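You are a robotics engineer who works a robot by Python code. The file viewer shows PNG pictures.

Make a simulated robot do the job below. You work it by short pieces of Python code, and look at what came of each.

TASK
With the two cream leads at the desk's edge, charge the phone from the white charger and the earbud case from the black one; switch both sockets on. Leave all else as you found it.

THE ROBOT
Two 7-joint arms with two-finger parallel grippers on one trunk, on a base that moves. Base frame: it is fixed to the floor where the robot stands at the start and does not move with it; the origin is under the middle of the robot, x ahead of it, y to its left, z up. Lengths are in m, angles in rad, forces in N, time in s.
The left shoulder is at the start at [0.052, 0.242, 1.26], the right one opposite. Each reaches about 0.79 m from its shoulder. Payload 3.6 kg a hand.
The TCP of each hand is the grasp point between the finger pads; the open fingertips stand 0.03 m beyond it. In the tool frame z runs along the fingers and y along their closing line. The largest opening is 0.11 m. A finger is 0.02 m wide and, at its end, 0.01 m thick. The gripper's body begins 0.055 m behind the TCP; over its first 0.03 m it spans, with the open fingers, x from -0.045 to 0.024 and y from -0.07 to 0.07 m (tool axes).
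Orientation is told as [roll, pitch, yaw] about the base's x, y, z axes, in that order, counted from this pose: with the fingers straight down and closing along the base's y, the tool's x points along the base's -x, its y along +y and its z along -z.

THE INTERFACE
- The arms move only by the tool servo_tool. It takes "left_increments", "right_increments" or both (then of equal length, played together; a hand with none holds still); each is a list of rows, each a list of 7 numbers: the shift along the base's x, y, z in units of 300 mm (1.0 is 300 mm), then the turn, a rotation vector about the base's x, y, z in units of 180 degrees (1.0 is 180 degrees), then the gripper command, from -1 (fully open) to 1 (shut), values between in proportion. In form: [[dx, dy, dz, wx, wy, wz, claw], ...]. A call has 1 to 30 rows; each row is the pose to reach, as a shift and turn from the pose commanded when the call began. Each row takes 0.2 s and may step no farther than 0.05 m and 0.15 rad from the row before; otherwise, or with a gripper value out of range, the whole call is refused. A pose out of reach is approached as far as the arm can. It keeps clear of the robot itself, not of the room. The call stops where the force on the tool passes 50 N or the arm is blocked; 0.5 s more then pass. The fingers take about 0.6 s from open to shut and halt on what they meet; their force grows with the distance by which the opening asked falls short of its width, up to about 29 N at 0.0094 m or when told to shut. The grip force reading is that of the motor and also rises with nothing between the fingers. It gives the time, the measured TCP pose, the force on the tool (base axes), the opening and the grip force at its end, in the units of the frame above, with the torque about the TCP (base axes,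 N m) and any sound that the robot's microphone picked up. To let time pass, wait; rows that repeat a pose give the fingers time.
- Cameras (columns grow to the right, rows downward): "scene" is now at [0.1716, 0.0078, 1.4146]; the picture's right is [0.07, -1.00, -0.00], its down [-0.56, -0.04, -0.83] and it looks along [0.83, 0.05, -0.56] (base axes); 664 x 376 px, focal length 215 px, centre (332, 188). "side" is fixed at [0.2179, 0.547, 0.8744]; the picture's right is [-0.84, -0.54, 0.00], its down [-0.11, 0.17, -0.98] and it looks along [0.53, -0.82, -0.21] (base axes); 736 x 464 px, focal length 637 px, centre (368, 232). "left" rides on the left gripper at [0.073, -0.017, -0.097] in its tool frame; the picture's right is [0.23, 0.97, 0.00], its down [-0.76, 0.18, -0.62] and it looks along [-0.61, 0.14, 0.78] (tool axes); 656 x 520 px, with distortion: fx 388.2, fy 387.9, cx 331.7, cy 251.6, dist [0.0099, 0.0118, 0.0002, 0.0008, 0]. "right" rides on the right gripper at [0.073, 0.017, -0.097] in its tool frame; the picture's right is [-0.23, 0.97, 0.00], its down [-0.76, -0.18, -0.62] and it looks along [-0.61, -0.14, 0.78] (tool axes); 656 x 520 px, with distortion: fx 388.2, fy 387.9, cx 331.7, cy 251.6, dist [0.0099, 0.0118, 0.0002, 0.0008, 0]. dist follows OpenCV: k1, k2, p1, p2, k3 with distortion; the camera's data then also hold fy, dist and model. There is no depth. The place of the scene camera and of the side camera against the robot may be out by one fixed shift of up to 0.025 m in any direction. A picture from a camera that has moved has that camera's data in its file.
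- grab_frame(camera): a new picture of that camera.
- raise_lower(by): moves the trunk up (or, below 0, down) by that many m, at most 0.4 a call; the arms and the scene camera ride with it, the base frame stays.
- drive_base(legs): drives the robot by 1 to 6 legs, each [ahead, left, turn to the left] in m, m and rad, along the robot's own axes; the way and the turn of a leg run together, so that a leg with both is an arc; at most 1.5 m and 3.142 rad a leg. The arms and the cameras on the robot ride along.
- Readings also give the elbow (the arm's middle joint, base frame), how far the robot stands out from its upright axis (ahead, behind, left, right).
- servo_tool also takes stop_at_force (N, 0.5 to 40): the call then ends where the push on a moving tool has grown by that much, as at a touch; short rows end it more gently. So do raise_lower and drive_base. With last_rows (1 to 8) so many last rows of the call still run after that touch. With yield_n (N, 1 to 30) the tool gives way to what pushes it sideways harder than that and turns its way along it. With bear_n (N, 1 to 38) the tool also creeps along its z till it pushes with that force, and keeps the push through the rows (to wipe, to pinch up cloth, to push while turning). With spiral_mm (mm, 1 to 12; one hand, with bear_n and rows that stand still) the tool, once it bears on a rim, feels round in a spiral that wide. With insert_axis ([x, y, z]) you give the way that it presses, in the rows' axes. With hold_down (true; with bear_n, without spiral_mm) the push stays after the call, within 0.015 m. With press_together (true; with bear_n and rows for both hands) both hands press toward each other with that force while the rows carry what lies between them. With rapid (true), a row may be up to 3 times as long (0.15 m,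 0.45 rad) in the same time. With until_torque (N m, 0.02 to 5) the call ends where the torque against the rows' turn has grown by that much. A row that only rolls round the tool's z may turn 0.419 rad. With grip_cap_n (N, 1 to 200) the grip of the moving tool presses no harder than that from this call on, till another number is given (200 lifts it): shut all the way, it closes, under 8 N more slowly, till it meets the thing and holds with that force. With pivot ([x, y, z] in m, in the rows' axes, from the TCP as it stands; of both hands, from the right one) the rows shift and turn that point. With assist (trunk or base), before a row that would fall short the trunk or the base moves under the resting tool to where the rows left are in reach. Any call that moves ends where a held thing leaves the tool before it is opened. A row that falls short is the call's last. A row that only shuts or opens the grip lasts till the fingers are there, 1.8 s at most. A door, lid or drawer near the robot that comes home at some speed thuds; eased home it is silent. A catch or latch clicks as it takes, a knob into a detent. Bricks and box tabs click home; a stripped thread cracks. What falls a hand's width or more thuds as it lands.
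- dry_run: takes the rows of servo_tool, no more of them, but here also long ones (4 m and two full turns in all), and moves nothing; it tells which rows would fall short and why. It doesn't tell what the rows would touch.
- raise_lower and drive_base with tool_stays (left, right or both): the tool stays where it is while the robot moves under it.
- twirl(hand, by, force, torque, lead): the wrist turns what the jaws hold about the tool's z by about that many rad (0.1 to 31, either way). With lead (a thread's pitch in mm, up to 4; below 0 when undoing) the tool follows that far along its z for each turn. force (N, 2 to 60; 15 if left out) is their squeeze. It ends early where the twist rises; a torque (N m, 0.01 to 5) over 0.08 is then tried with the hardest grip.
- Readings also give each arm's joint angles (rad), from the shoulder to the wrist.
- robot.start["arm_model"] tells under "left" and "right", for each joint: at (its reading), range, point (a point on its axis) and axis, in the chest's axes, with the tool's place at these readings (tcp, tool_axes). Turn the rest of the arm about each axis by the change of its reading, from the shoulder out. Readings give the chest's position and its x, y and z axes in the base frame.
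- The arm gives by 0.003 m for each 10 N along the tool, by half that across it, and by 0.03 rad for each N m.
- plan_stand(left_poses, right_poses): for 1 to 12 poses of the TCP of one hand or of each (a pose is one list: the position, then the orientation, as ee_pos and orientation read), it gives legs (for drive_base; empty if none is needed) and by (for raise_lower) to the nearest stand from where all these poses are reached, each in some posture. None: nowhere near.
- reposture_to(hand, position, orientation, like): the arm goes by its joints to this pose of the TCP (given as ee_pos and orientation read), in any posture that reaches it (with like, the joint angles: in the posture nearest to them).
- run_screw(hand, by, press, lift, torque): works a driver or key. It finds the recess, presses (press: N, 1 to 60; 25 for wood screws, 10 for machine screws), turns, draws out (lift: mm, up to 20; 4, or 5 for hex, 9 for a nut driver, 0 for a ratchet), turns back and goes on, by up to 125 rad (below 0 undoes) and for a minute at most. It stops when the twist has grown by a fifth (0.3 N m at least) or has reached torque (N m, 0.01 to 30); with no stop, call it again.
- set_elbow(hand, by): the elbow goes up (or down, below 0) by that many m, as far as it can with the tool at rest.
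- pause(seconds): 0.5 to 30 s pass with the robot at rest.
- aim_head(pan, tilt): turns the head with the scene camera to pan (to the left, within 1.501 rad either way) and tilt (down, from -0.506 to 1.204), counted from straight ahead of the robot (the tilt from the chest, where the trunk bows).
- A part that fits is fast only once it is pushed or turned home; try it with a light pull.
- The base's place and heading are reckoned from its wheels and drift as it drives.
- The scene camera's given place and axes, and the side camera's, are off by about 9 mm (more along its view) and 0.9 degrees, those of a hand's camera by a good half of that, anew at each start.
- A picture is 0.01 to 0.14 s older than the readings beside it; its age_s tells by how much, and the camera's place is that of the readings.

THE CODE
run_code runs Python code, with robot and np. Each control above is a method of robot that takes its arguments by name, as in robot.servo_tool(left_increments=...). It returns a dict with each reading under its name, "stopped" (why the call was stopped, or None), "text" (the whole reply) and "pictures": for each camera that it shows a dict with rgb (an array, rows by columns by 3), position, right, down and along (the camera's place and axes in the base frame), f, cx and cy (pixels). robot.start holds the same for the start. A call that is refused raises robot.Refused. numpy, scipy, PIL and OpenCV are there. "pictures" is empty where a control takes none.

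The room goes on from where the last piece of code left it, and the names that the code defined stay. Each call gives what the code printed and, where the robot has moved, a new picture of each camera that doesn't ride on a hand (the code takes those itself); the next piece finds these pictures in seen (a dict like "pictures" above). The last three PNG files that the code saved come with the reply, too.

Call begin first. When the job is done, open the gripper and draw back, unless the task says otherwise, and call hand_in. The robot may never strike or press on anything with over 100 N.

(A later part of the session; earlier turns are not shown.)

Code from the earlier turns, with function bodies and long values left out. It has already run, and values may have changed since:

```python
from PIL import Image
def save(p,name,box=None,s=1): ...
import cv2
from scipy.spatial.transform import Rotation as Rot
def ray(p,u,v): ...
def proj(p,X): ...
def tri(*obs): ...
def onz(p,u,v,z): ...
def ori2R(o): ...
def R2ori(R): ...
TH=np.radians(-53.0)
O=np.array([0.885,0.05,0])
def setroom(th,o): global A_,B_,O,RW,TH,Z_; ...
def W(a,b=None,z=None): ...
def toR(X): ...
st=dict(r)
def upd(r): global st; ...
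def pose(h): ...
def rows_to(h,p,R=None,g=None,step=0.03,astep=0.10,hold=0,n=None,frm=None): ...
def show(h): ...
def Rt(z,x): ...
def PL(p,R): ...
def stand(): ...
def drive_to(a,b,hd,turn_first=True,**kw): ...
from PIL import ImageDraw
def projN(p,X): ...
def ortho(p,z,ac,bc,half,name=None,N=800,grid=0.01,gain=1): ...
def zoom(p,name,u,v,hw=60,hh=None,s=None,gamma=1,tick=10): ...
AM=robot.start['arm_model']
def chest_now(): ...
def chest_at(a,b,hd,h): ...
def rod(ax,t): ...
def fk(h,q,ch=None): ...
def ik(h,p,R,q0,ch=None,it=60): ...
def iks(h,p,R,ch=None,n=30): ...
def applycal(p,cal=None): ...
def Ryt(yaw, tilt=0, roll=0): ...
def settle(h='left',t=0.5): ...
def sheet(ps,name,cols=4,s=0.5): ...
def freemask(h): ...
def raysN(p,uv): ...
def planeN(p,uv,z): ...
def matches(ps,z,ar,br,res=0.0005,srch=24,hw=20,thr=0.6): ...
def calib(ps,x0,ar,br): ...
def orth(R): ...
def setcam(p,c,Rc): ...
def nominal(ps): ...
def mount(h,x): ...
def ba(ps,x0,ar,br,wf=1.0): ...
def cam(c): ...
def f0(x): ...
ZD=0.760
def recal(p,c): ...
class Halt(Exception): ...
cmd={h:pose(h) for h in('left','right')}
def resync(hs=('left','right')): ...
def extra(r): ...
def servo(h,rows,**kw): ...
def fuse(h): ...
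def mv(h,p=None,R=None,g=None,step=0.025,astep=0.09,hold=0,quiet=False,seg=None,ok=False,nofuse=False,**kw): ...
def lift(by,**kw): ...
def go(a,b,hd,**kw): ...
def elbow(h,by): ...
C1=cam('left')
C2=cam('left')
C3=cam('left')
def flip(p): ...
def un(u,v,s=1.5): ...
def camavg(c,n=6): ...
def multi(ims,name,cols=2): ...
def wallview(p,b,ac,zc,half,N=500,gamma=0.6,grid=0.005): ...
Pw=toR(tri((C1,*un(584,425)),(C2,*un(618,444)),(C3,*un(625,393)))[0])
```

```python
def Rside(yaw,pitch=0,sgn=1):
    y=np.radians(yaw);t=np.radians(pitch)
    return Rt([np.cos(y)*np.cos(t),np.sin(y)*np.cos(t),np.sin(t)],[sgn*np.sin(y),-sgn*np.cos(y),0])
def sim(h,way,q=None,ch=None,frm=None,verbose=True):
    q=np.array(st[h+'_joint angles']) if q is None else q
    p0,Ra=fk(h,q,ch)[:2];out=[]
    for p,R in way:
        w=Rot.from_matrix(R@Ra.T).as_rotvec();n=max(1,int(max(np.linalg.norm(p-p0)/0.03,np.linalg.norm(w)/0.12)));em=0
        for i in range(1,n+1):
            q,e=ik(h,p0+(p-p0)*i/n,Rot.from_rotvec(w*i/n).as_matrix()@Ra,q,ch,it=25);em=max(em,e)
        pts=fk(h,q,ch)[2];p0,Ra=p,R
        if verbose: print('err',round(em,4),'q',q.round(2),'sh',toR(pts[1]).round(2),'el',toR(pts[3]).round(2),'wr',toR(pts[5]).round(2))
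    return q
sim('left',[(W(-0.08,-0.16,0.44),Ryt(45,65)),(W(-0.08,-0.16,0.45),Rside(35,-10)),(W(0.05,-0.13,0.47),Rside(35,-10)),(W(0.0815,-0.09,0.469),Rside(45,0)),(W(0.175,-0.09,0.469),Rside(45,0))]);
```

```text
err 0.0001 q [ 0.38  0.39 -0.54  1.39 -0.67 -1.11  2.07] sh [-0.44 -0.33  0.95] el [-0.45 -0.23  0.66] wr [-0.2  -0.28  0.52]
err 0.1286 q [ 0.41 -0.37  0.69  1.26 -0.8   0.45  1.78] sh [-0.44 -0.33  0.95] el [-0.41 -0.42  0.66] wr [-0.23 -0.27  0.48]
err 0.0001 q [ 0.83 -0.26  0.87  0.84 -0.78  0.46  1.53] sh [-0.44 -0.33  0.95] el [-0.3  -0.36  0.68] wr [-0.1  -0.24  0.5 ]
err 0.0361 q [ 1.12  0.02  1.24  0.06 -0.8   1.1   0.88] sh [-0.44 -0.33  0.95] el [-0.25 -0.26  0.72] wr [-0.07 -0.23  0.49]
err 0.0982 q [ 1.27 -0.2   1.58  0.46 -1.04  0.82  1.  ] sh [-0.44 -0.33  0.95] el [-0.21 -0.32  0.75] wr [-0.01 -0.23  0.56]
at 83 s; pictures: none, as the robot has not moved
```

```python
mv('left',W(-0.01,-0.135,0.455),Ryt(45,70));settle()
C4=camavg('left')
mv('left',W(-0.12,-0.21,0.50),Ryt(35,75));settle()
C5=camavg('left')
save(flip(C4),'a.png',s=1.5);save(flip(C5),'b.png',s=1.5)
multi([wallview(C4,-0.0674,a,0.4692,0.015,N=500,gamma=0.5) for a in (0.0815,0.175)],'c.png',2)
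```

```text
left room [-0.0077 -0.1359  0.4556] z [ 0.6635  0.667  -0.3389] x [-0.239  -0.2403 -0.9408] F [-0.0787  0.5602 -0.3   ] w 0.1101 gf 0.0 elbow [-0.38 -0.23  0.67]
left room [-0.1209 -0.2084  0.4991] z [ 0.7914  0.5533 -0.2598] x [-0.2134 -0.1482 -0.9657] F [-0.1597  0.1204  0.2   ] w 0.1101 gf 0.1 elbow [-0.51 -0.2   0.67]
at 87 s; pictures: scene, side, a.png, b.png, c.png
```

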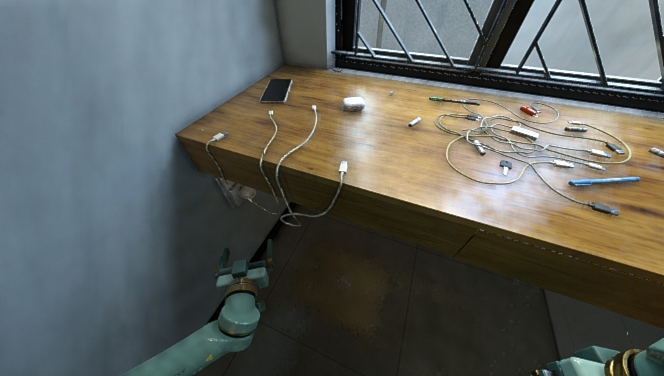

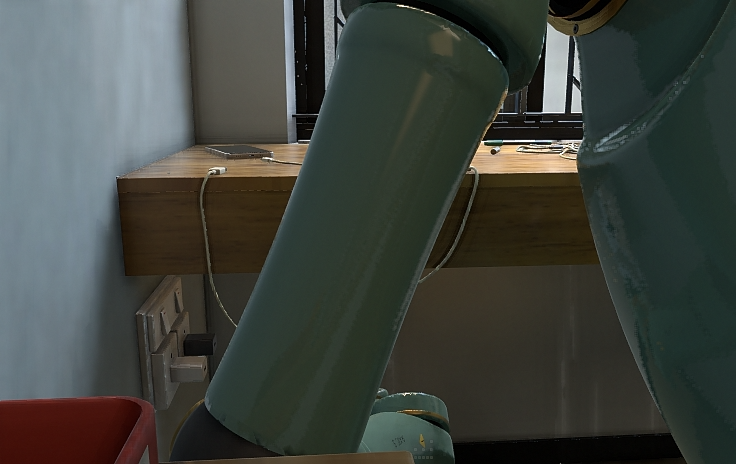

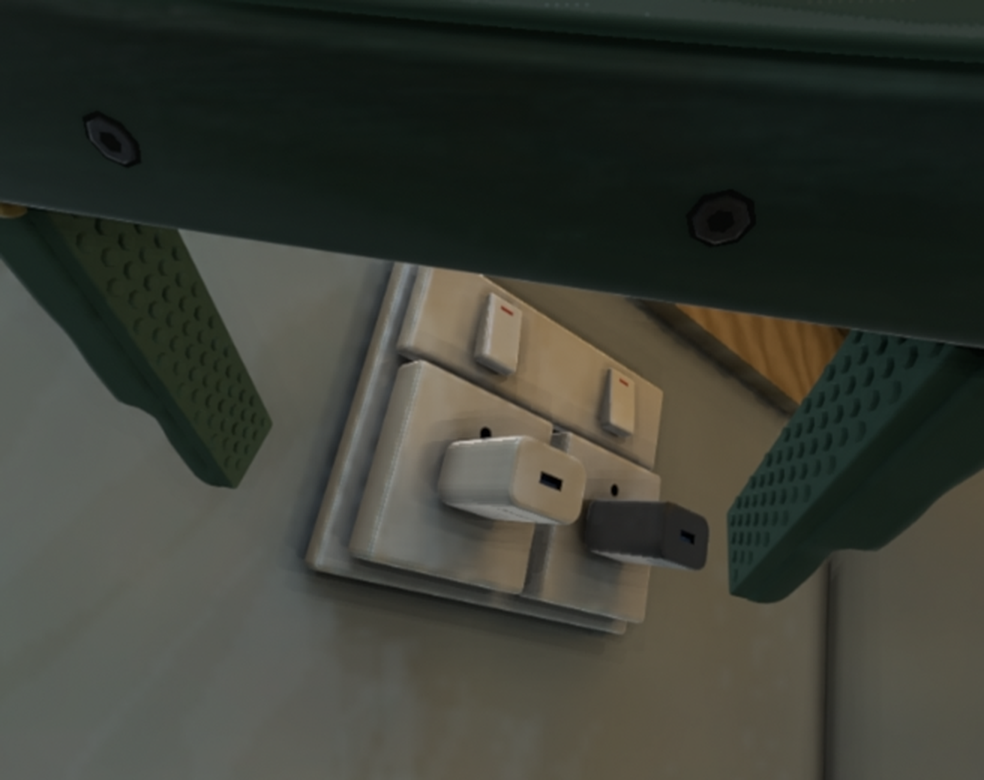

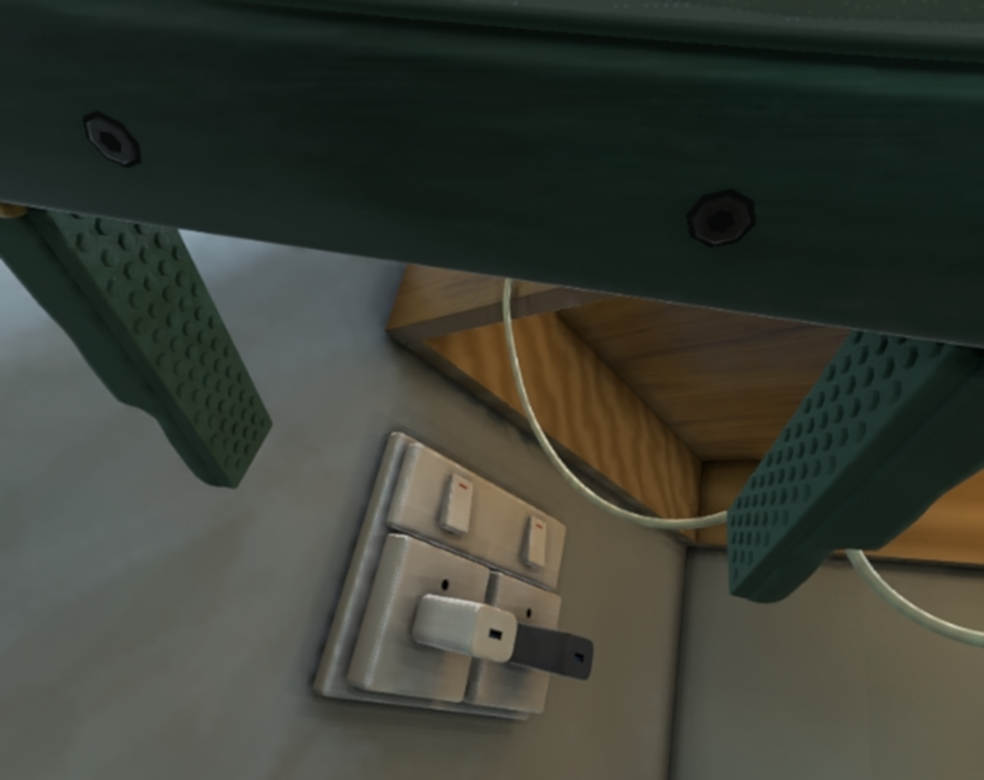

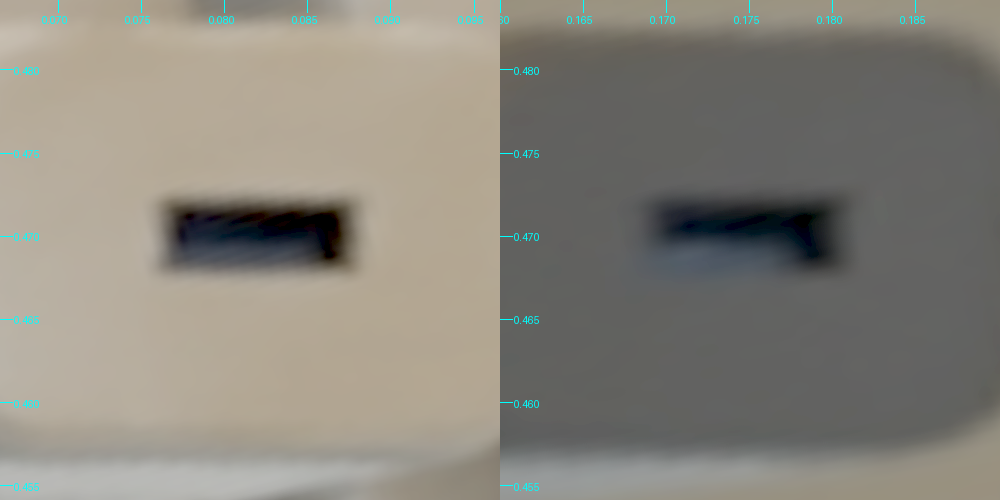

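```python
for n,o in dict(red1=[(579,303),(506,311),(462,486)],red2=[(672,347),(623,382),(541,526)],bot1=[(574,351),(504,369),(457,531)],bot2=[(671,389),(624,432),(536,566)],white=[(618,444),(551,481),(496,634)],black=[(720,474),(687,538),(579,657)]).items():
    X,e=tri(*[(p,*un(*uv)) for p,uv in zip((C2,C4,C5),o)]);print(n,toR(X),e)
def onplane(p,u,v,ax,val):
    o,d=ray(p,u,v);o=toR(o);d=RW.T@d;return o+d*(val-o[ax])/d[ax]
print('apron',onplane(C5,*un(387,331),1,0.011),onplane(C5,*un(540,295),0,0.005))
def swivel(h,p,R,ch,n=40):
    out=[]
    for q in iks(h,p,R,ch,n):
        pts=fk(h,q,ch)[2];RG=AM[h]['RG'];out.append((min((q-RG[:,0]).min(),(RG[:,1]-q).min()),q,toR(pts[3]),toR(pts[5])))
    out.sort(key=lambda t:-t[0]);return out
for sta in [(-0.47,-0.56,10,-0.33),(-0.45,-0.58,20,-0.33)]:
  ch=chest_at(*sta);print(sta,toR(ch[0]))
  for yaw in (45,55):
    for t in swivel('left',W(0.175,-0.075,0.469),Rside(yaw,0,-1),ch,25)[:4]: print(yaw,round(t[0],2),t[1].round(2),t[2].round(2),t[3].round(2))
```

```text
red1 [ 0.083  -0.0148  0.5562] [0.0003, 0.0003, 0.0004]
red2 [ 0.1736 -0.0181  0.555 ] [0.0011, 0.0004, 0.0013]
bot1 [ 0.0882 -0.0146  0.527 ] [0.0015, 0.0015, 0.0001]
bot2 [ 0.1788 -0.0183  0.5259] [0.001, 0.001, 0.0007]
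white [ 0.082  -0.0674  0.47  ] [0.0004, 0.0002, 0.0002]
black [ 0.1798 -0.0643  0.4702] [0.0004, 0.0002, 0.0003]
apron [0.0048 0.011  0.6364] [ 0.005  -0.1118  0.6349]
(-0.47, -0.56, 10, -0.33) [-0.3408 -0.5372  0.9312]
(-0.45, -0.58, 20, -0.33) [-0.3268 -0.5351  0.9312]
at 87 s; pictures: none, as the robot has not moved
```

```python
for sta in [(-0.42,-0.56,10,-0.365),(-0.42,-0.56,0,-0.365)]:
  ch=chest_at(*sta);print(sta,toR(ch[0]))
  for yaw in (45,55):
    S=swivel('left',W(0.175,-0.075,0.469),Rside(yaw,0,-1),ch,40)
    for t in S[:16:2]: print(yaw,round(t[0],2),t[1].round(2),t[2].round(2),t[3].round(2))
print(toR(chest_at(*stand()[0],stand()[1],-0.3)[0]),toR(st['chest position']),st['chest axes'])
```

```text
(-0.42, -0.56, 10, -0.365) [-0.281  -0.5355  0.8962]
45 0.94 [ 1.03  0.53 -1.42  1.03 -0.32 -1.59  1.18] [-0.16 -0.13  0.66] [ 0.04 -0.21  0.47]
45 0.86 [ 0.83  0.46 -0.97  1.03 -0.71 -1.38  0.97] [-0.19 -0.15  0.63] [ 0.04 -0.21  0.47]
45 0.51 [ 0.61  0.11 -0.12  1.03 -1.62 -0.84  0.74] [-0.22 -0.25  0.59] [ 0.04 -0.21  0.47]
45 0.46 [ 0.6   0.06 -0.03  1.03 -1.74 -0.79  0.75] [-0.22 -0.26  0.59] [ 0.04 -0.21  0.47]
45 0.28 [ 1.36  0.47 -2.16  1.03  2.3   1.81 -2.72] [-0.1  -0.14  0.71] [ 0.04 -0.21  0.47]
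45 0.25 [ 1.42  0.42 -2.31  1.03  0.42 -1.83  1.64] [-0.09 -0.15  0.72] [ 0.04 -0.21  0.47]
45 0.08 [ 1.48 -0.27  2.49  1.03  1.51 -1.35  2.13] [-0.04 -0.31  0.73] [ 0.04 -0.21  0.47]
45 0.07 [ 0.77 -0.34  0.84  1.03 -0.45  0.53 -1.93] [-0.16 -0.35  0.62] [ 0.04 -0.21  0.47]
55 0.84 [ 1.16  0.43 -1.65  0.92  0.07 -1.81  1.32] [-0.12 -0.16  0.67] [ 0.07 -0.23  0.47]
55 0.42 [ 0.69  0.01 -0.04  0.92 -1.6  -1.01  0.76] [-0.19 -0.27  0.6 ] [ 0.07 -0.23  0.47]
55 0.32 [ 0.69 -0.08  0.17  0.92 -1.88 -0.9   0.78] [-0.18 -0.29  0.6 ] [ 0.07 -0.23  0.47]
55 0.23 [ 1.37  0.36 -2.19  0.92  2.47  1.89 -2.78] [-0.08 -0.17  0.71] [ 0.07 -0.23  0.47]
55 0.14 [ 0.77 -0.26  0.61  0.92  0.23  0.73 -2.54] [-0.16 -0.34  0.61] [ 0.07 -0.23  0.47]
55 0.09 [ 0.81 -0.31  0.73  0.92 -2.73 -0.71  1.07] [-0.15 -0.34  0.62] [ 0.07 -0.23  0.47]
55 0.09 [ 1.22  0.43 -1.79  0.92  2.18  1.84 -2.92] [-0.11 -0.16  0.68] [ 0.07 -0.23  0.47]
55 0.07 [ 1.47  0.27 -2.49  0.92  0.81 -1.88  1.71] [-0.06 -0.18  0.72] [ 0.07 -0.23  0.47]
(-0.42, -0.56, 0, -0.365) [-0.2789 -0.56    0.8962]
45 1.13 [ 0.93  0.78 -1.41  1.2  -0.17 -1.73  1.32] [-0.13 -0.12  0.68] [ 0.04 -0.21  0.47]
45 0.52 [ 0.44  0.12  0.2   1.2  -1.73 -0.71  0.72] [-0.22 -0.28  0.58] [ 0.04 -0.21  0.47]
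45 0.25 [ 1.41  0.67 -2.32  1.2   0.49 -1.96  1.79] [-0.05 -0.14  0.73] [ 0.04 -0.21  0.47]
45 0.15 [ 0.67 -0.25  0.91  1.2  -0.35  0.43 -1.83] [-0.16 -0.37  0.6 ] [ 0.04 -0.21  0.47]
45 0.11 [ 0.73 -0.29  1.04  1.2  -0.65  0.46 -1.64] [-0.15 -0.38  0.61] [ 0.04 -0.21  0.47]
45 0.07 [ 0.59 -0.17  0.72  1.2  -2.79 -0.43  1.2 ] [-0.18 -0.35  0.59] [ 0.04 -0.21  0.47]
45 0.04 [ 1.49 -0.12  2.53  1.2   1.49 -1.42  2.33] [ 0.01 -0.34  0.72] [ 0.04 -0.21  0.47]
55 1.06 [ 0.86  0.67 -1.19  1.12 -0.15 -1.8   1.23] [-0.13 -0.15  0.66] [ 0.07 -0.23  0.47]
55 1.01 [ 0.93  0.69 -1.33  1.12 -0.04 -1.85  1.3 ] [-0.12 -0.14  0.67] [ 0.07 -0.23  0.47]
55 0.95 [ 1.02  0.7  -1.5   1.12  0.1  -1.91  1.39] [-0.11 -0.14  0.68] [ 0.07 -0.23  0.47]
55 0.86 [ 0.59  0.46 -0.5   1.12 -0.78 -1.44  0.88] [-0.18 -0.19  0.61] [ 0.07 -0.23  0.47]
55 0.44 [ 0.53  0.04  0.26  1.12 -1.69 -0.88  0.69] [-0.19 -0.3   0.58] [ 0.07 -0.23  0.47]
55 0.13 [ 0.74 -0.27  0.93  1.12  0.01  0.57 -2.29] [-0.14 -0.38  0.61] [ 0.07 -0.23  0.47]
55 0.08 [ 0.82 -0.32  1.09  1.12 -0.3   0.57 -2.09] [-0.12 -0.39  0.62] [ 0.07 -0.23  0.47]
55 0.05 [ 1.49  0.51 -2.52  1.12  0.89 -2.01  1.9 ] [-0.02 -0.18  0.74] [ 0.07 -0.23  0.47]
[-0.4386 -0.5741  0.9612] [-0.415  -0.571   0.9615] [[0.6763, -0.61, -0.413], [0.6698, 0.7425, 0.0001], [0.3066, -0.2767, 0.9107]]
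at 87 s; pictures: none, as the robot has not moved
```

```python
def chest_at(a,b,hd,h):
    pit=0.0893-0.695*h+1.42*h*h; Rz=Rot.from_euler('z',TH+np.radians(hd)).as_matrix()
    return W(a,b,0)+Rz@np.array([0.358*np.sin(pit),0,1.2612+h]),Rz@Rot.from_euler('y',pit).as_matrix()
mv('left',W(-0.13,-0.27,0.60),Ryt(10,70))
lift(0.28)
print(st['left_joint angles'],st['right_joint angles'])
```

```text
left room [-0.1307 -0.2698  0.5997] z [ 0.9255  0.1612 -0.3427] x [-0.3381 -0.0563 -0.9394] F [-0.3588  0.5208 -0.2   ] w 0.1101 gf 0.0 elbow [-0.52 -0.12  0.73]
left room [-0.1308 -0.2702  0.8787] z [ 0.9265  0.1613 -0.3399] x [-0.3352 -0.0565 -0.9405] F [-0.4584  0.721   0.2   ] w 0.1101 gf 0.1 elbow [-0.59 -0.26  0.94]
right room [-0.1671 -0.8486  0.9139] z [-0.1136 -0.0222 -0.9933] x [-0.9779 -0.1739  0.1157] F [-0.3195  0.2407 -0.1   ] w 0.1099 gf 0.0 elbow [-0.29 -1.09  1.17]
chest [-0.5236 -0.5931  1.2426] [-0.355, 0.408]
[-0.068, 0.354, -0.274, 1.943, -0.195, -0.654, 0.866] [1.131, 1.232, -1.433, 2.133, -2.354, 1.709, -2.738]
at 93 s; pictures: scene, side
```

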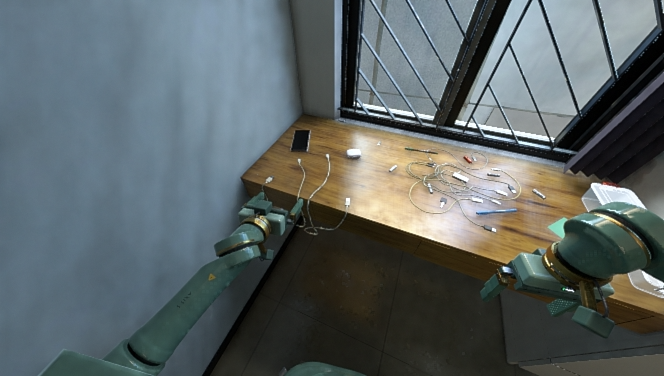

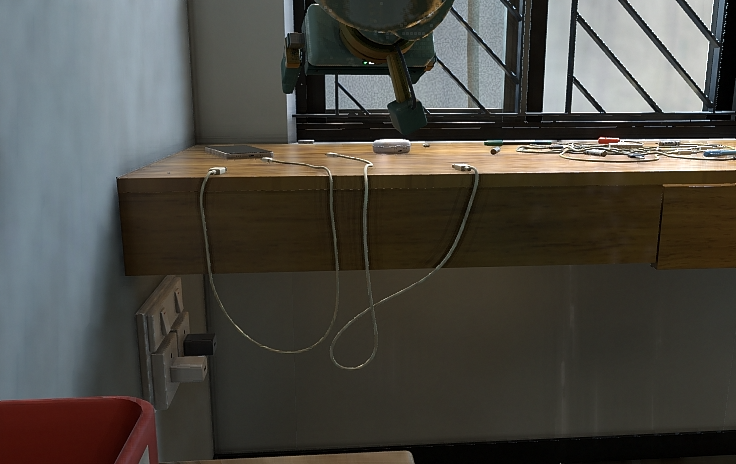

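```python
go(-0.455,-0.58,10)
mv('right',W(0.03,-0.55,0.88),Ryt(8,0))
mv('right',W(0.055,-0.422,0.83),Ryt(8,0));settle();P1=camavg('right',3)
mv('right',W(0.085,-0.422,0.815),Ryt(8,-10));settle();P2=camavg('right',3)
multi([ortho(p,ZD+0.0065,0.04,-0.423,0.03,N=600,grid=0.005) for p in (P1,P2)],'a.png')
save(P1,'b.png')
```

```text
None (array([-0.4599, -0.5807]), np.float64(10.08546114470134)) [0.518, 0.301, 0.41, 0.594]
left room [-0.022  -0.2579  0.8798] z [ 0.9289  0.1494 -0.3389] x [-0.335  -0.0513 -0.9408] F [-0.0394  0.2801  0.4   ] w 0.1101 gf 0.0 elbow [-0.48 -0.24  0.95]
right room [-0.0682 -0.837   0.915 ] z [-0.1129 -0.0207 -0.9934] x [-0.9801 -0.1622  0.1147] F [-0.2604 -0.1794 -0.8   ] w 0.1099 gf 0.1 elbow [-0.2  -1.07  1.18]
right room [ 0.0308 -0.5528  0.8796] z [-0.0045 -0.0037 -1.    ] x [-0.9895 -0.1445  0.005 ] F [-0.5833 -1.4387 -0.3   ] w 0.1099 gf 0.1 elbow [-0.07 -0.82  1.13]
  >> right hand out of reach, approached as far as the arm can: row 6 (row 6: joint 2 at its end (1 is at the shoulder); short by 0.005 m and 0.0 rad)
right room [ 0.0525 -0.4266  0.8328] z [ 0.0009  0.0011 -1.    ] x [-0.9909 -0.1346 -0.001 ] F [-0.4201 -0.059  -0.6   ] w 0.1099 gf 0.0 elbow [-0.14 -0.61  1.13]
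  >> right hand out of reach, approached as far as the arm can: row 1 (row 1: joint 2 at its end (1 is at the shoulder); short by 0.019 m and 0.087 rad)
right room [ 0.0547 -0.4281  0.8322] z [ 0.0028  0.0014 -1.    ] x [-0.9908 -0.1356 -0.003 ] F [-1.3183  0.743  -0.2   ] w 0.1099 gf 0.0 elbow [-0.14 -0.61  1.12]
Traceback (most recent call last):
  File "code28", line 5, in <module>
    mv('right',W(0.085,-0.422,0.815),Ryt(8,-10));settle();P2=camavg('right',3)
    ~~^^^^^^^^^^^^^^^^^^^^^^^^^^^^^^^^^^^^^^^^^^
  File "code18", line 37, in mv
    show(h);resync([h]);raise Halt('fell short')
                        ^^^^^^^^^^^^^^^^^^^^^^^^
Halt: fell short
at 101 s; pictures: scene, side
```

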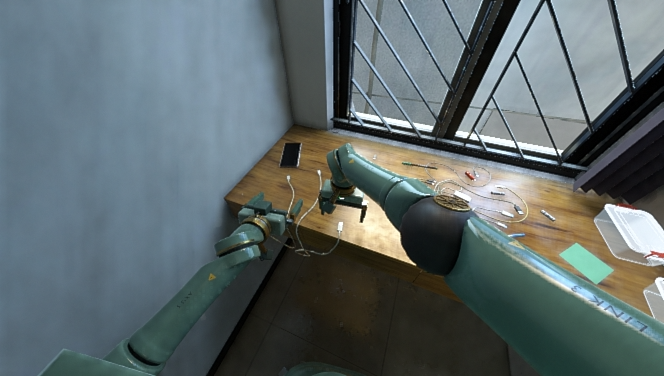

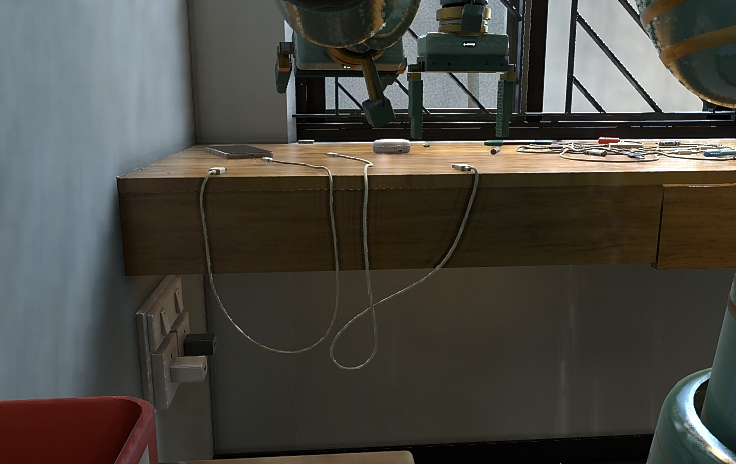

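```python
mv('left',W(0.02,-0.2,0.90),Ryt(10,70))
lift(-0.1,tool_stays='both')
mv('right',W(0.055,-0.422,0.825),Ryt(8,0));settle();P1=camavg('right',3)
mv('right',W(0.085,-0.422,0.815),Ryt(8,-10));settle();P2=camavg('right',3)
multi([ortho(p,ZD+0.0065,0.04,-0.423,0.03,N=600,grid=0.005) for p in (P1,P2)],'a.png')
save(P1,'b.png')
```

```text
left room [ 0.021  -0.2     0.9003] z [ 0.9242  0.1664 -0.3436] x [-0.3383 -0.0602 -0.9391] F [-0.1817 -0.7396 -0.4   ] w 0.1101 gf 0.0 elbow [-0.44 -0.2   0.96]
left room [ 0.0203 -0.2005  0.902 ] z [ 0.9249  0.1665 -0.3418] x [-0.3365 -0.0598 -0.9398] F [-0.1192  0.3403 -0.2   ] w 0.1101 gf 0.1 elbow [-0.42 -0.16  0.88]
right room [ 0.0531 -0.426   0.8331] z [ 0.0031 -0.0006 -1.    ] x [-0.9909 -0.1346 -0.003 ] F [ 0.4398 -0.081  -0.4   ] w 0.1099 gf 0.1 elbow [-0.04 -0.7   1.06]
chest [-0.3901 -0.57    1.143 ] [-0.255, 0.508]
right room [ 0.0546 -0.4239  0.8239] z [-0.0027  0.0047 -1.    ] x [-0.9902 -0.1396  0.002 ] F [-0.6991  0.4016  0.3   ] w 0.1099 gf 0.0 elbow [-0.05 -0.69  1.06]
  >> right hand out of reach, approached as far as the arm can: row 2 (row 2: the arm is stretched; short by 0.003 m and 0.017 rad)
right room [ 0.0828 -0.4225  0.8144] z [-0.163  -0.0206 -0.9864] x [-0.977  -0.1357  0.1643] F [-0.36    0.0208 -0.3   ] w 0.1099 gf 0.1 elbow [-0.09 -0.62  1.07]
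at 107 s; pictures: scene, side, a.png, b.png
```

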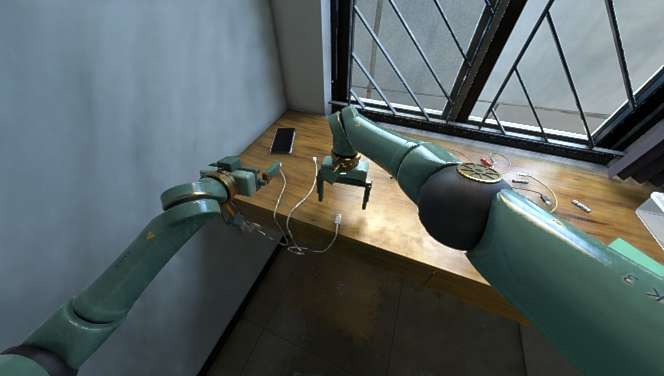

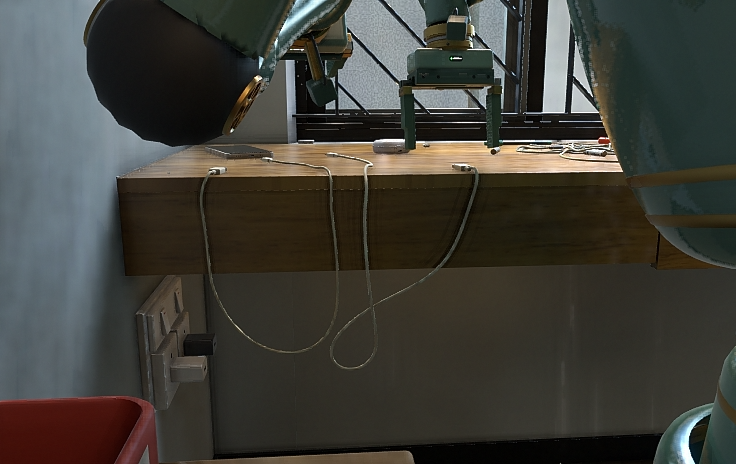

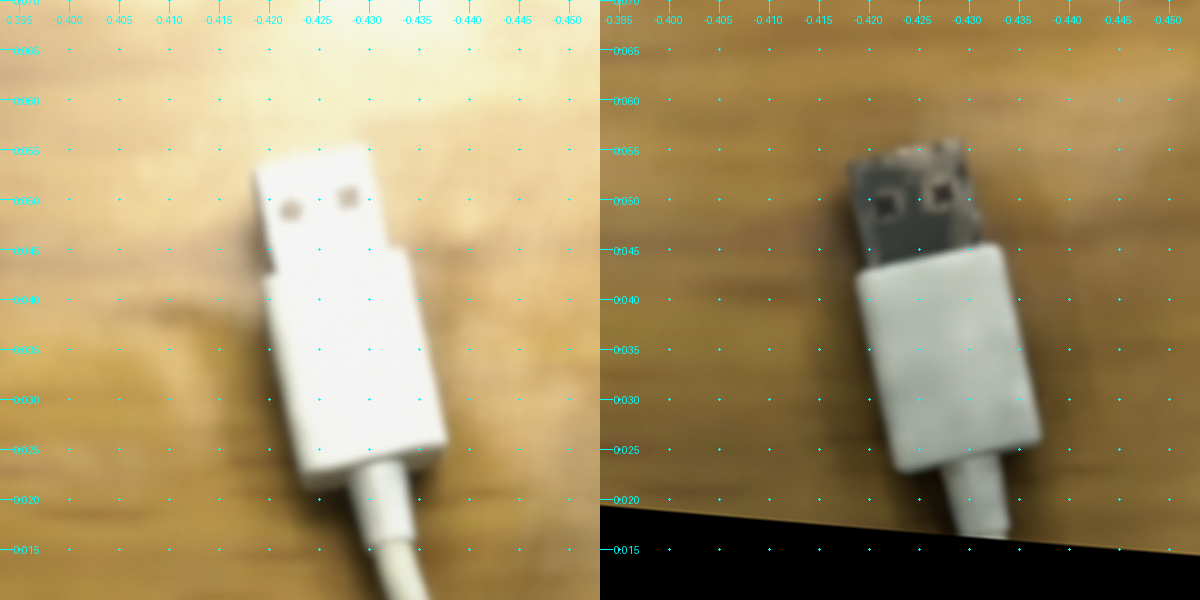

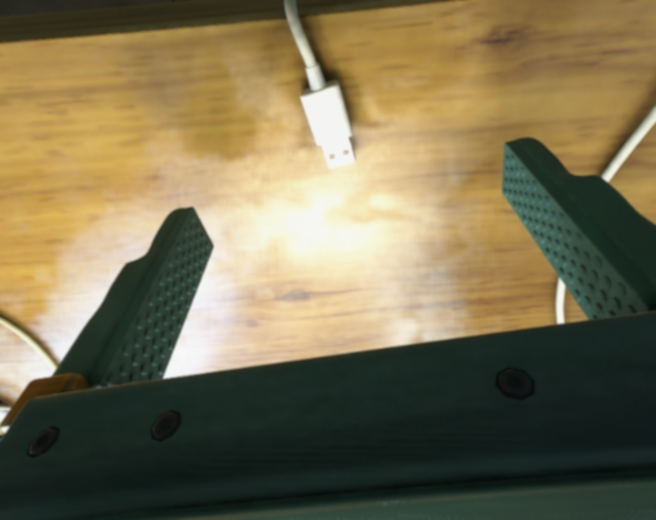

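```python
def G(w): return float(np.clip(1-w/0.055,-1,1))
def rel(h,d,R=None,n=None,hold=0,g=None,step=0.01,quiet=False,**kw):
    p=cmd[h][0]+RW@np.array(d,float)
    r=servo(h,rows_to(h,p,R,g,step,0.06,hold,n,frm=cmd[h]),**kw)
    if not quiet: show(h)
    return r
def setg(h,w=None,**kw):
    r=servo(h,[[0,0,0,0,0,0,1.0 if w is None else G(w)]]*2,**kw);show(h);return r
mv('right',W(0.0557,-0.4239,0.81),Ryt(11.5,0),g=G(0.03),hold=2)
mv('right',W(0.0557,-0.4239,0.797),hold=2);P3=camavg('right',3)
ortho(P3,ZD+0.0065,0.045,-0.423,0.03,'a.png',N=600,grid=0.005)
r=rel('right',[0,0,-0.010],n=10,stop_at_force=3)
print(cmd['right'][0][2])
save(cam('right'),'b.png')
```

```text
right room [ 0.0542 -0.4244  0.8105] z [ 0.0178  0.0026 -0.9998] x [-0.9803 -0.1967 -0.018 ] F [ 0.3611  0.4792 -0.6   ] w 0.0303 gf 0.1 elbow [-0.05 -0.69  1.06]
right room [ 0.0551 -0.4245  0.799 ] z [ 0.0155  0.0041 -0.9999] x [-0.9803 -0.1967 -0.016 ] F [-0.0625 -1.0799  0.3   ] w 0.0303 gf 0.0 elbow [-0.05 -0.69  1.04]
  >> stopped in row 9 (right hand): the force on the tool changed by as much as was asked; the commanded pose now lies on the row's line, as far along as the tool got
right room [ 0.0548 -0.4232  0.7898] z [ 0.0149  0.002  -0.9999] x [-0.9796 -0.2006 -0.015 ] F [0.7812 0.5382 0.6   ] w 0.0303 gf 0.1 elbow [-0.05 -0.69  1.05]
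0.7898
at 111 s; pictures: scene, side, a.png, b.png
```

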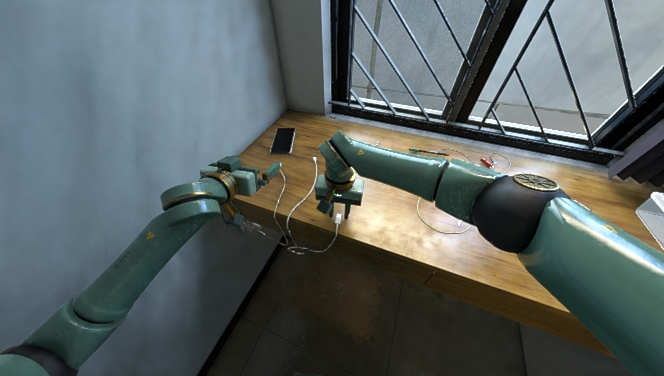

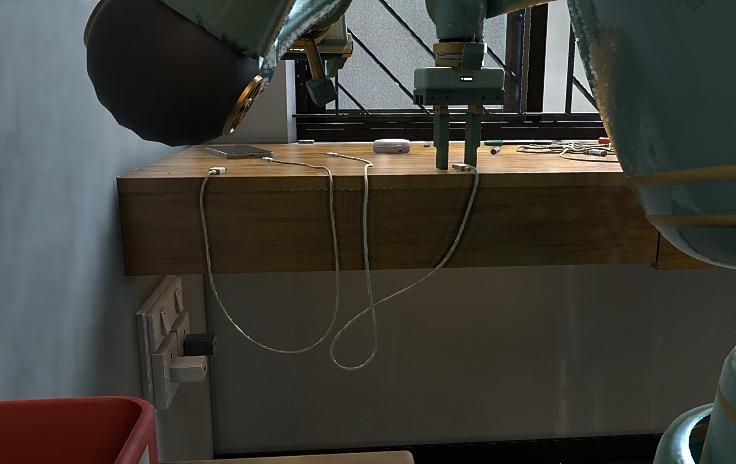

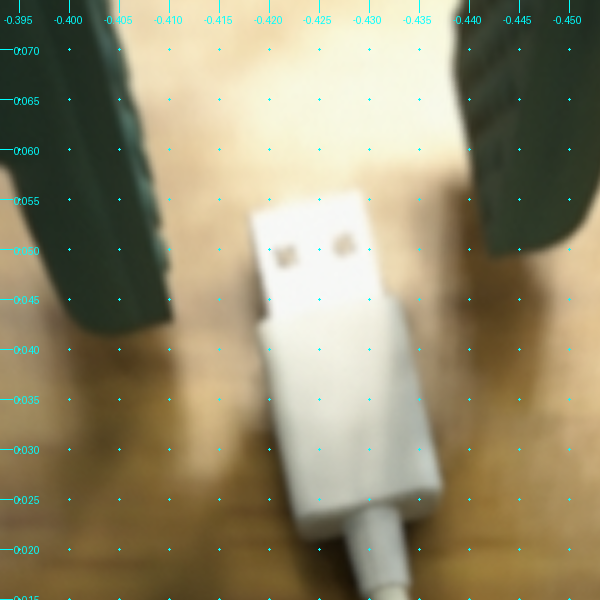

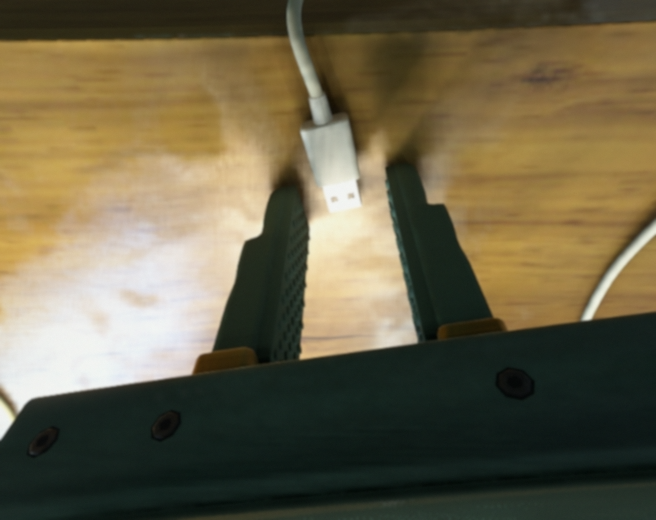

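```python
def planeview(p,c,ex,ey,half,N=600,grid=0.005,gamma=1.0,off=(0,0),marks=()):
    # picture up = +ey, right = +ex ; labels in mm
    s=np.linspace(-half,half,N); yy,xx=np.meshgrid(off[1]-s,off[0]+s,indexing='ij')
    X=c+xx[...,None]*ex+yy[...,None]*ey
    u,v=projN(p,X); im=cv2.remap(p['rgb'],u.astype('f4'),v.astype('f4'),cv2.INTER_CUBIC)
    im=Image.fromarray((255*(im/255.)**gamma).astype('u1')); d=ImageDraw.Draw(im)
    fx=lambda x:(x-off[0]+half)/2/half*(N-1); fy=lambda y:(off[1]+half-y)/2/half*(N-1)
    ks=range(int(np.ceil((off[1]-half)/grid)),int((off[1]+half)//grid)+1);js=range(int(np.ceil((off[0]-half)/grid)),int((off[0]+half)//grid)+1)
    for k in ks:
        y=fy(k*grid); d.line([0,y,12,y],fill='red'); d.text((14,y-5),f'{k*grid*1000:.0f}',fill='red')
        for j in js: x=fx(j*grid); d.ellipse([x-1,y-1,x+1,y+1],fill='red')
    for j in js:
        x=fx(j*grid); d.line([x,0,x,12],fill='red'); d.text((x-6,14),f'{j*grid*1000:.0f}',fill='red')
    for m in marks: d.line([(fx(a),fy(b)) for a,b in m],fill='cyan')
    return im
def toolview(p,z,half=0.025,off=(0,-0.01),**kw):
    # seen from above: up = -x tool (away from the camera), right = -y tool
    R=p['tR'];return planeview(p,p['tp']+R[:,2]*z,-R[:,1],-R[:,0],half,off=off,**kw)
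rel('right',[0,0,0.0007],R=Ryt(11.5,0),hold=2)
p=camavg('right',3);a=toolview(p,0.0249)
setg('right',0.018);p=camavg('right',3);b=toolview(p,0.0249)
multi([a,b],'a.png')
```

```text
right room [ 0.0548 -0.4234  0.7903] z [-0.0047  0.0031 -1.    ] x [-0.9799 -0.1997  0.004 ] F [-0.4398  0.081   0.6   ] w 0.0303 gf 0.0 elbow [-0.06 -0.69  1.05]
right room [ 0.0551 -0.4248  0.7917] z [-0.0047  0.0031 -1.    ] x [-0.9799 -0.1997  0.004 ] F [-0.1991  0.4005  0.8   ] w 0.0185 gf 0.0 elbow [-0.06 -0.69  1.05]
at 113 s; pictures: scene, side, a.png
```

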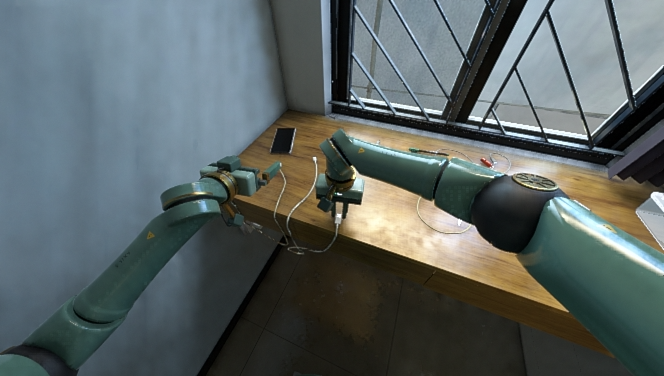

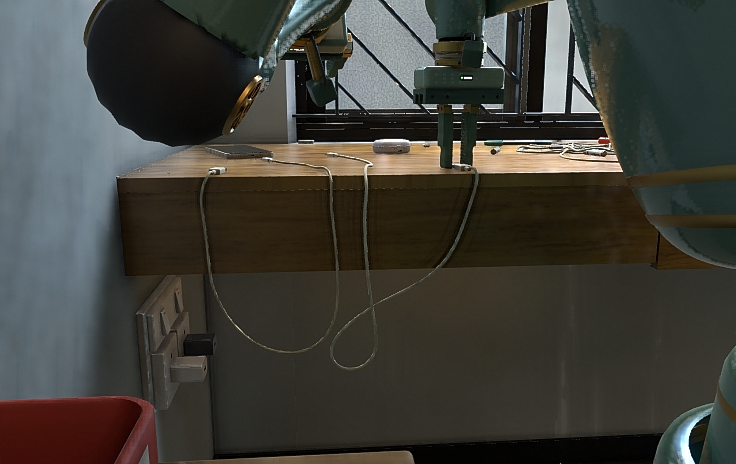

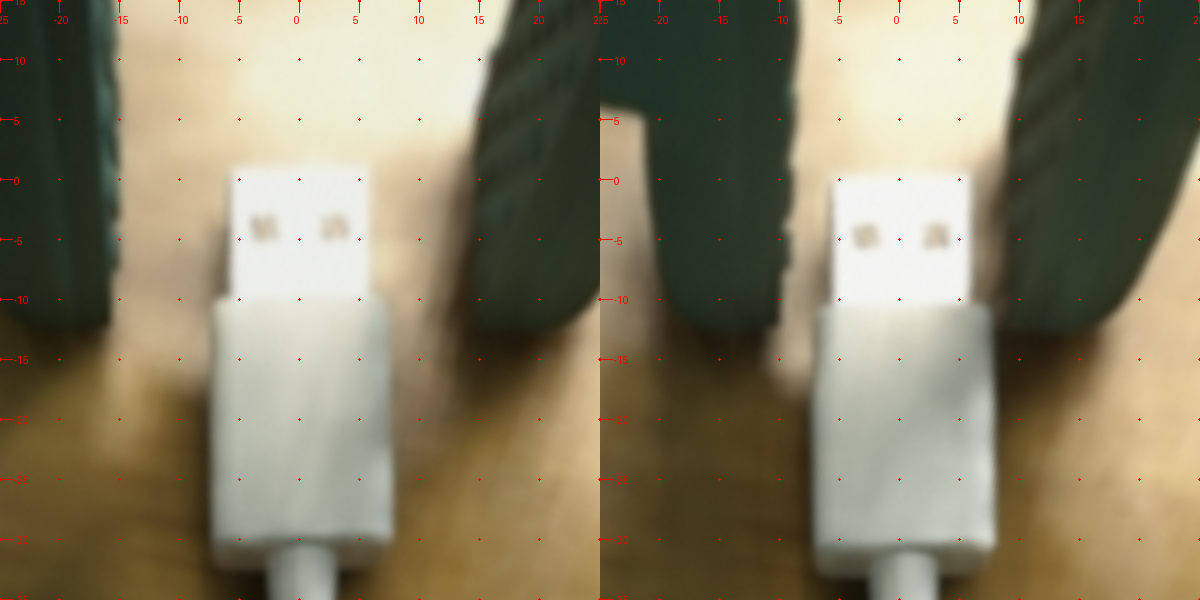

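```python
rel('right',[0.0006,0.0001,0],hold=1)
setg('right');a=toolview(camavg('right',3),0.0249)
rel('right',[-0.003,0,0.03],step=0.006,hold=1);p=camavg('right',3);b=toolview(p,0.0249)
multi([a,b],'a.png');save(p,'b.png')
```

```text
right room [ 0.0551 -0.4238  0.7924] z [-0.0047  0.0031 -1.    ] x [-0.9799 -0.1997  0.004 ] F [0.3611 0.4792 0.6   ] w 0.0185 gf 0.1 elbow [-0.06 -0.68  1.04]
right room [ 0.0551 -0.4239  0.7923] z [-0.0079  0.0035 -1.    ] x [-0.9796 -0.2006  0.007 ] F [-0.0602 -0.0799 -0.8   ] w 0.0108 gf 29.1 elbow [-0.06 -0.68  1.04]
right room [ 0.0521 -0.4238  0.8203] z [-0.0078  0.0035 -1.    ] x [-0.9804 -0.1967  0.007 ] F [ 0.081   0.4398 -0.6   ] w 0.0108 gf 29.5 elbow [-0.05 -0.69  1.06]
at 116 s; pictures: scene, side, a.png, b.png
```

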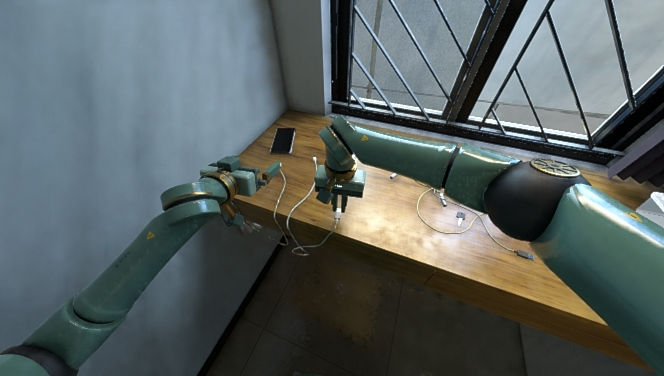

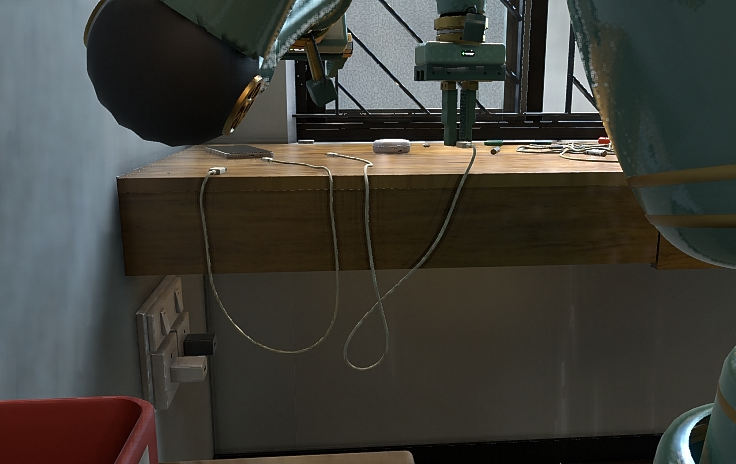

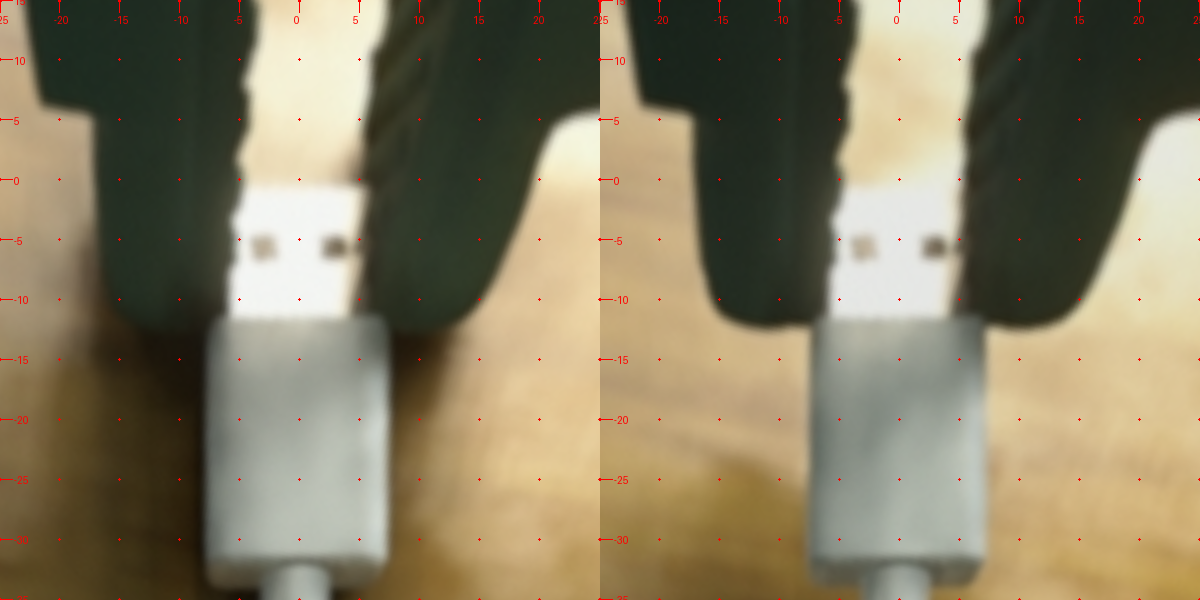

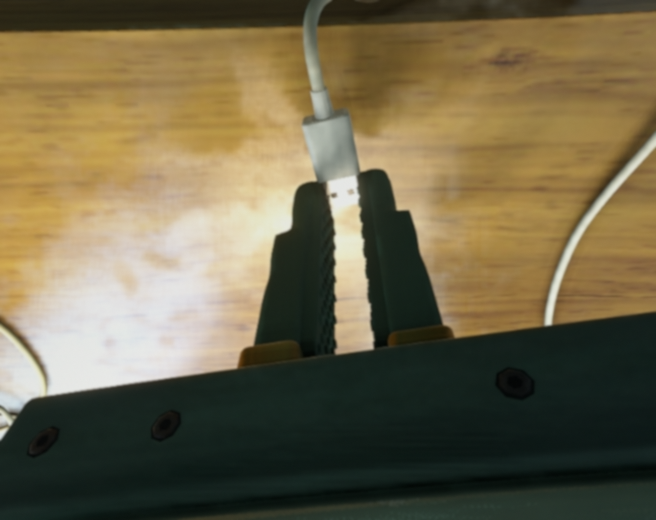

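```python
print(st['right_joint angles'],st['left_joint angles'])
print('right');qr=sim('right',[(W(0.03,-0.45,0.87),Ryt(11,0)),(W(0.03,-0.45,0.87),Ryt(75,30)),(W(0.03,-0.45,0.89),Ryt(0,0)),(W(0.03,-0.45,0.89),Ryt(-85,0))])
print('left');ql=sim('left',[(W(0.06,-0.25,0.91),Ryt(-30,40)),(W(0.05,-0.36,0.91),Ryt(-80,22)),(W(0.0,-0.33,0.90),Ryt(-45,70))])
sim('left',[(W(-0.02,-0.39,0.864),Rside(-45,0,1)),(W(0.02,-0.43,0.864),Rside(-45,0,1))],q=ql)
sim('left',[(W(-0.02,-0.39,0.864),Rside(-45,0,-1)),(W(0.02,-0.43,0.864),Rside(-45,0,-1))],q=ql);
```

```text
[1.513, -0.099, -1.628, 1.016, -2.274, 1.695, -2.541] [0.173, 0.593, -0.188, 2.196, 0.286, -1.047, 0.895]
right
err 0.0 q [ 1.6   0.04 -1.61  1.32 -2.27  1.79 -2.42] sh [-0.33 -0.8   1.14] el [-0.03 -0.73  1.09] wr [ 0.03 -0.45  1.06]
err 0.0002 q [ 1.74  0.3  -1.88  1.71 -2.08  0.89 -2.97] sh [-0.33 -0.8   1.14] el [-0.02 -0.82  1.12] wr [ 0.01 -0.54  1.03]
err 0.0 q [ 1.81  0.02 -1.83  1.33 -1.93  1.59 -2.13] sh [-0.33 -0.8   1.14] el [-0.03 -0.73  1.15] wr [ 0.03 -0.45  1.08]
err 0.0001 q [ 1.72  0.03 -1.71  1.33 -2.1   1.71 -0.7 ] sh [-0.33 -0.8   1.14] el [-0.02 -0.73  1.12] wr [ 0.03 -0.45  1.08]
left
err 0.0 q [ 0.84  0.85 -0.6   1.87  1.5  -1.41  0.36] sh [-0.41 -0.33  1.14] el [-0.3  -0.08  0.98] wr [-0.05 -0.19  1.06]
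err 0.0 q [ 1.21  0.56 -0.92  1.62  1.99 -1.95 -0.06] sh [-0.41 -0.33  1.14] el [-0.2  -0.14  1.01] wr [ 0.04 -0.29  1.09]
err 0.0 q [ 0.29  0.71 -0.26  2.06  1.59 -0.9  -0.38] sh [-0.41 -0.33  1.14] el [-0.4  -0.13  0.9 ] wr [-0.13 -0.2   0.96]
err 0.0 q [ 0.11  0.51 -0.33  1.95  1.98 -0.6   0.36] sh [-0.41 -0.33  1.14] el [-0.44 -0.19  0.86] wr [-0.15 -0.26  0.86]
err 0.0001 q [ 0.26  0.43 -0.46  1.85  1.83 -0.52  0.44] sh [-0.41 -0.33  1.14] el [-0.39 -0.21  0.85] wr [-0.11 -0.3   0.86]
err 0.0 q [ 0.07  0.39 -0.22  1.95  1.91 -0.74 -2.69] sh [-0.41 -0.33  1.14] el [-0.44 -0.22  0.85] wr [-0.15 -0.26  0.86]
err 0.0001 q [ 0.21  0.3  -0.34  1.85  1.76 -0.68 -2.63] sh [-0.41 -0.33  1.14] el [-0.4  -0.24  0.84] wr [-0.11 -0.3   0.86]
at 116 s; pictures: none, as the robot has not moved
```

```python
mv('right',W(0.02,-0.47,0.86),Ryt(11,0),step=0.015)
mv('right',W(0.0,-0.5,0.87),Ryt(60,30),step=0.015)
mv('left',W(0.07,-0.28,0.92),Ryt(-15,55))
mv('left',W(0.07,-0.34,0.92),Ryt(-55,30))
mv('left',W(0.05,-0.39,0.90),Ryt(-90,22));settle()
p=camavg('left');save(p,'a.png')
pr,Rr=pose('right');u,v=proj(p,pr+Rr@[0,0,0.027]);zoom(p,'b.png',u,v,35,gamma=0.6,tick=5)
```

```text
right room [ 0.0194 -0.4721  0.8602] z [-0.0004  0.0071 -1.    ] x [-0.9816 -0.1908 -0.001 ] F [ 0.0787 -0.5602 -0.4   ] w 0.0108 gf 29.5 elbow [-0.03 -0.76  1.08]
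right room [-0.0007 -0.5009  0.8709] z [ 0.2498  0.4265 -0.8693] x [-0.4348 -0.7528 -0.4943] F [ 0.0799 -0.0602  0.9   ] w 0.0108 gf 29.0 elbow [-0.02 -0.87  1.09]
left room [ 0.0695 -0.2795  0.9179] z [ 0.79   -0.2191 -0.5727] x [-0.5532  0.1483 -0.8198] F [0.6204 0.1586 0.4   ] w 0.1101 gf 0.1 elbow [-0.32 -0.12  0.92]
left room [ 0.0716 -0.341   0.9193] z [ 0.2846 -0.4073 -0.8678] x [-0.4984  0.7104 -0.4969] F [-0.7002 -0.0984  0.1   ] w 0.1101 gf 0.1 elbow [-0.22 -0.13  0.99]
left room [ 0.0496 -0.3905  0.8994] z [ 0.0017 -0.3774 -0.926 ] x [-0.0017  0.926  -0.3774] F [0.2615 0.6794 0.1   ] w 0.1101 gf 0.1 elbow [-0.18 -0.16  1.  ]
at 132 s; pictures: scene, side, a.png, b.png
```

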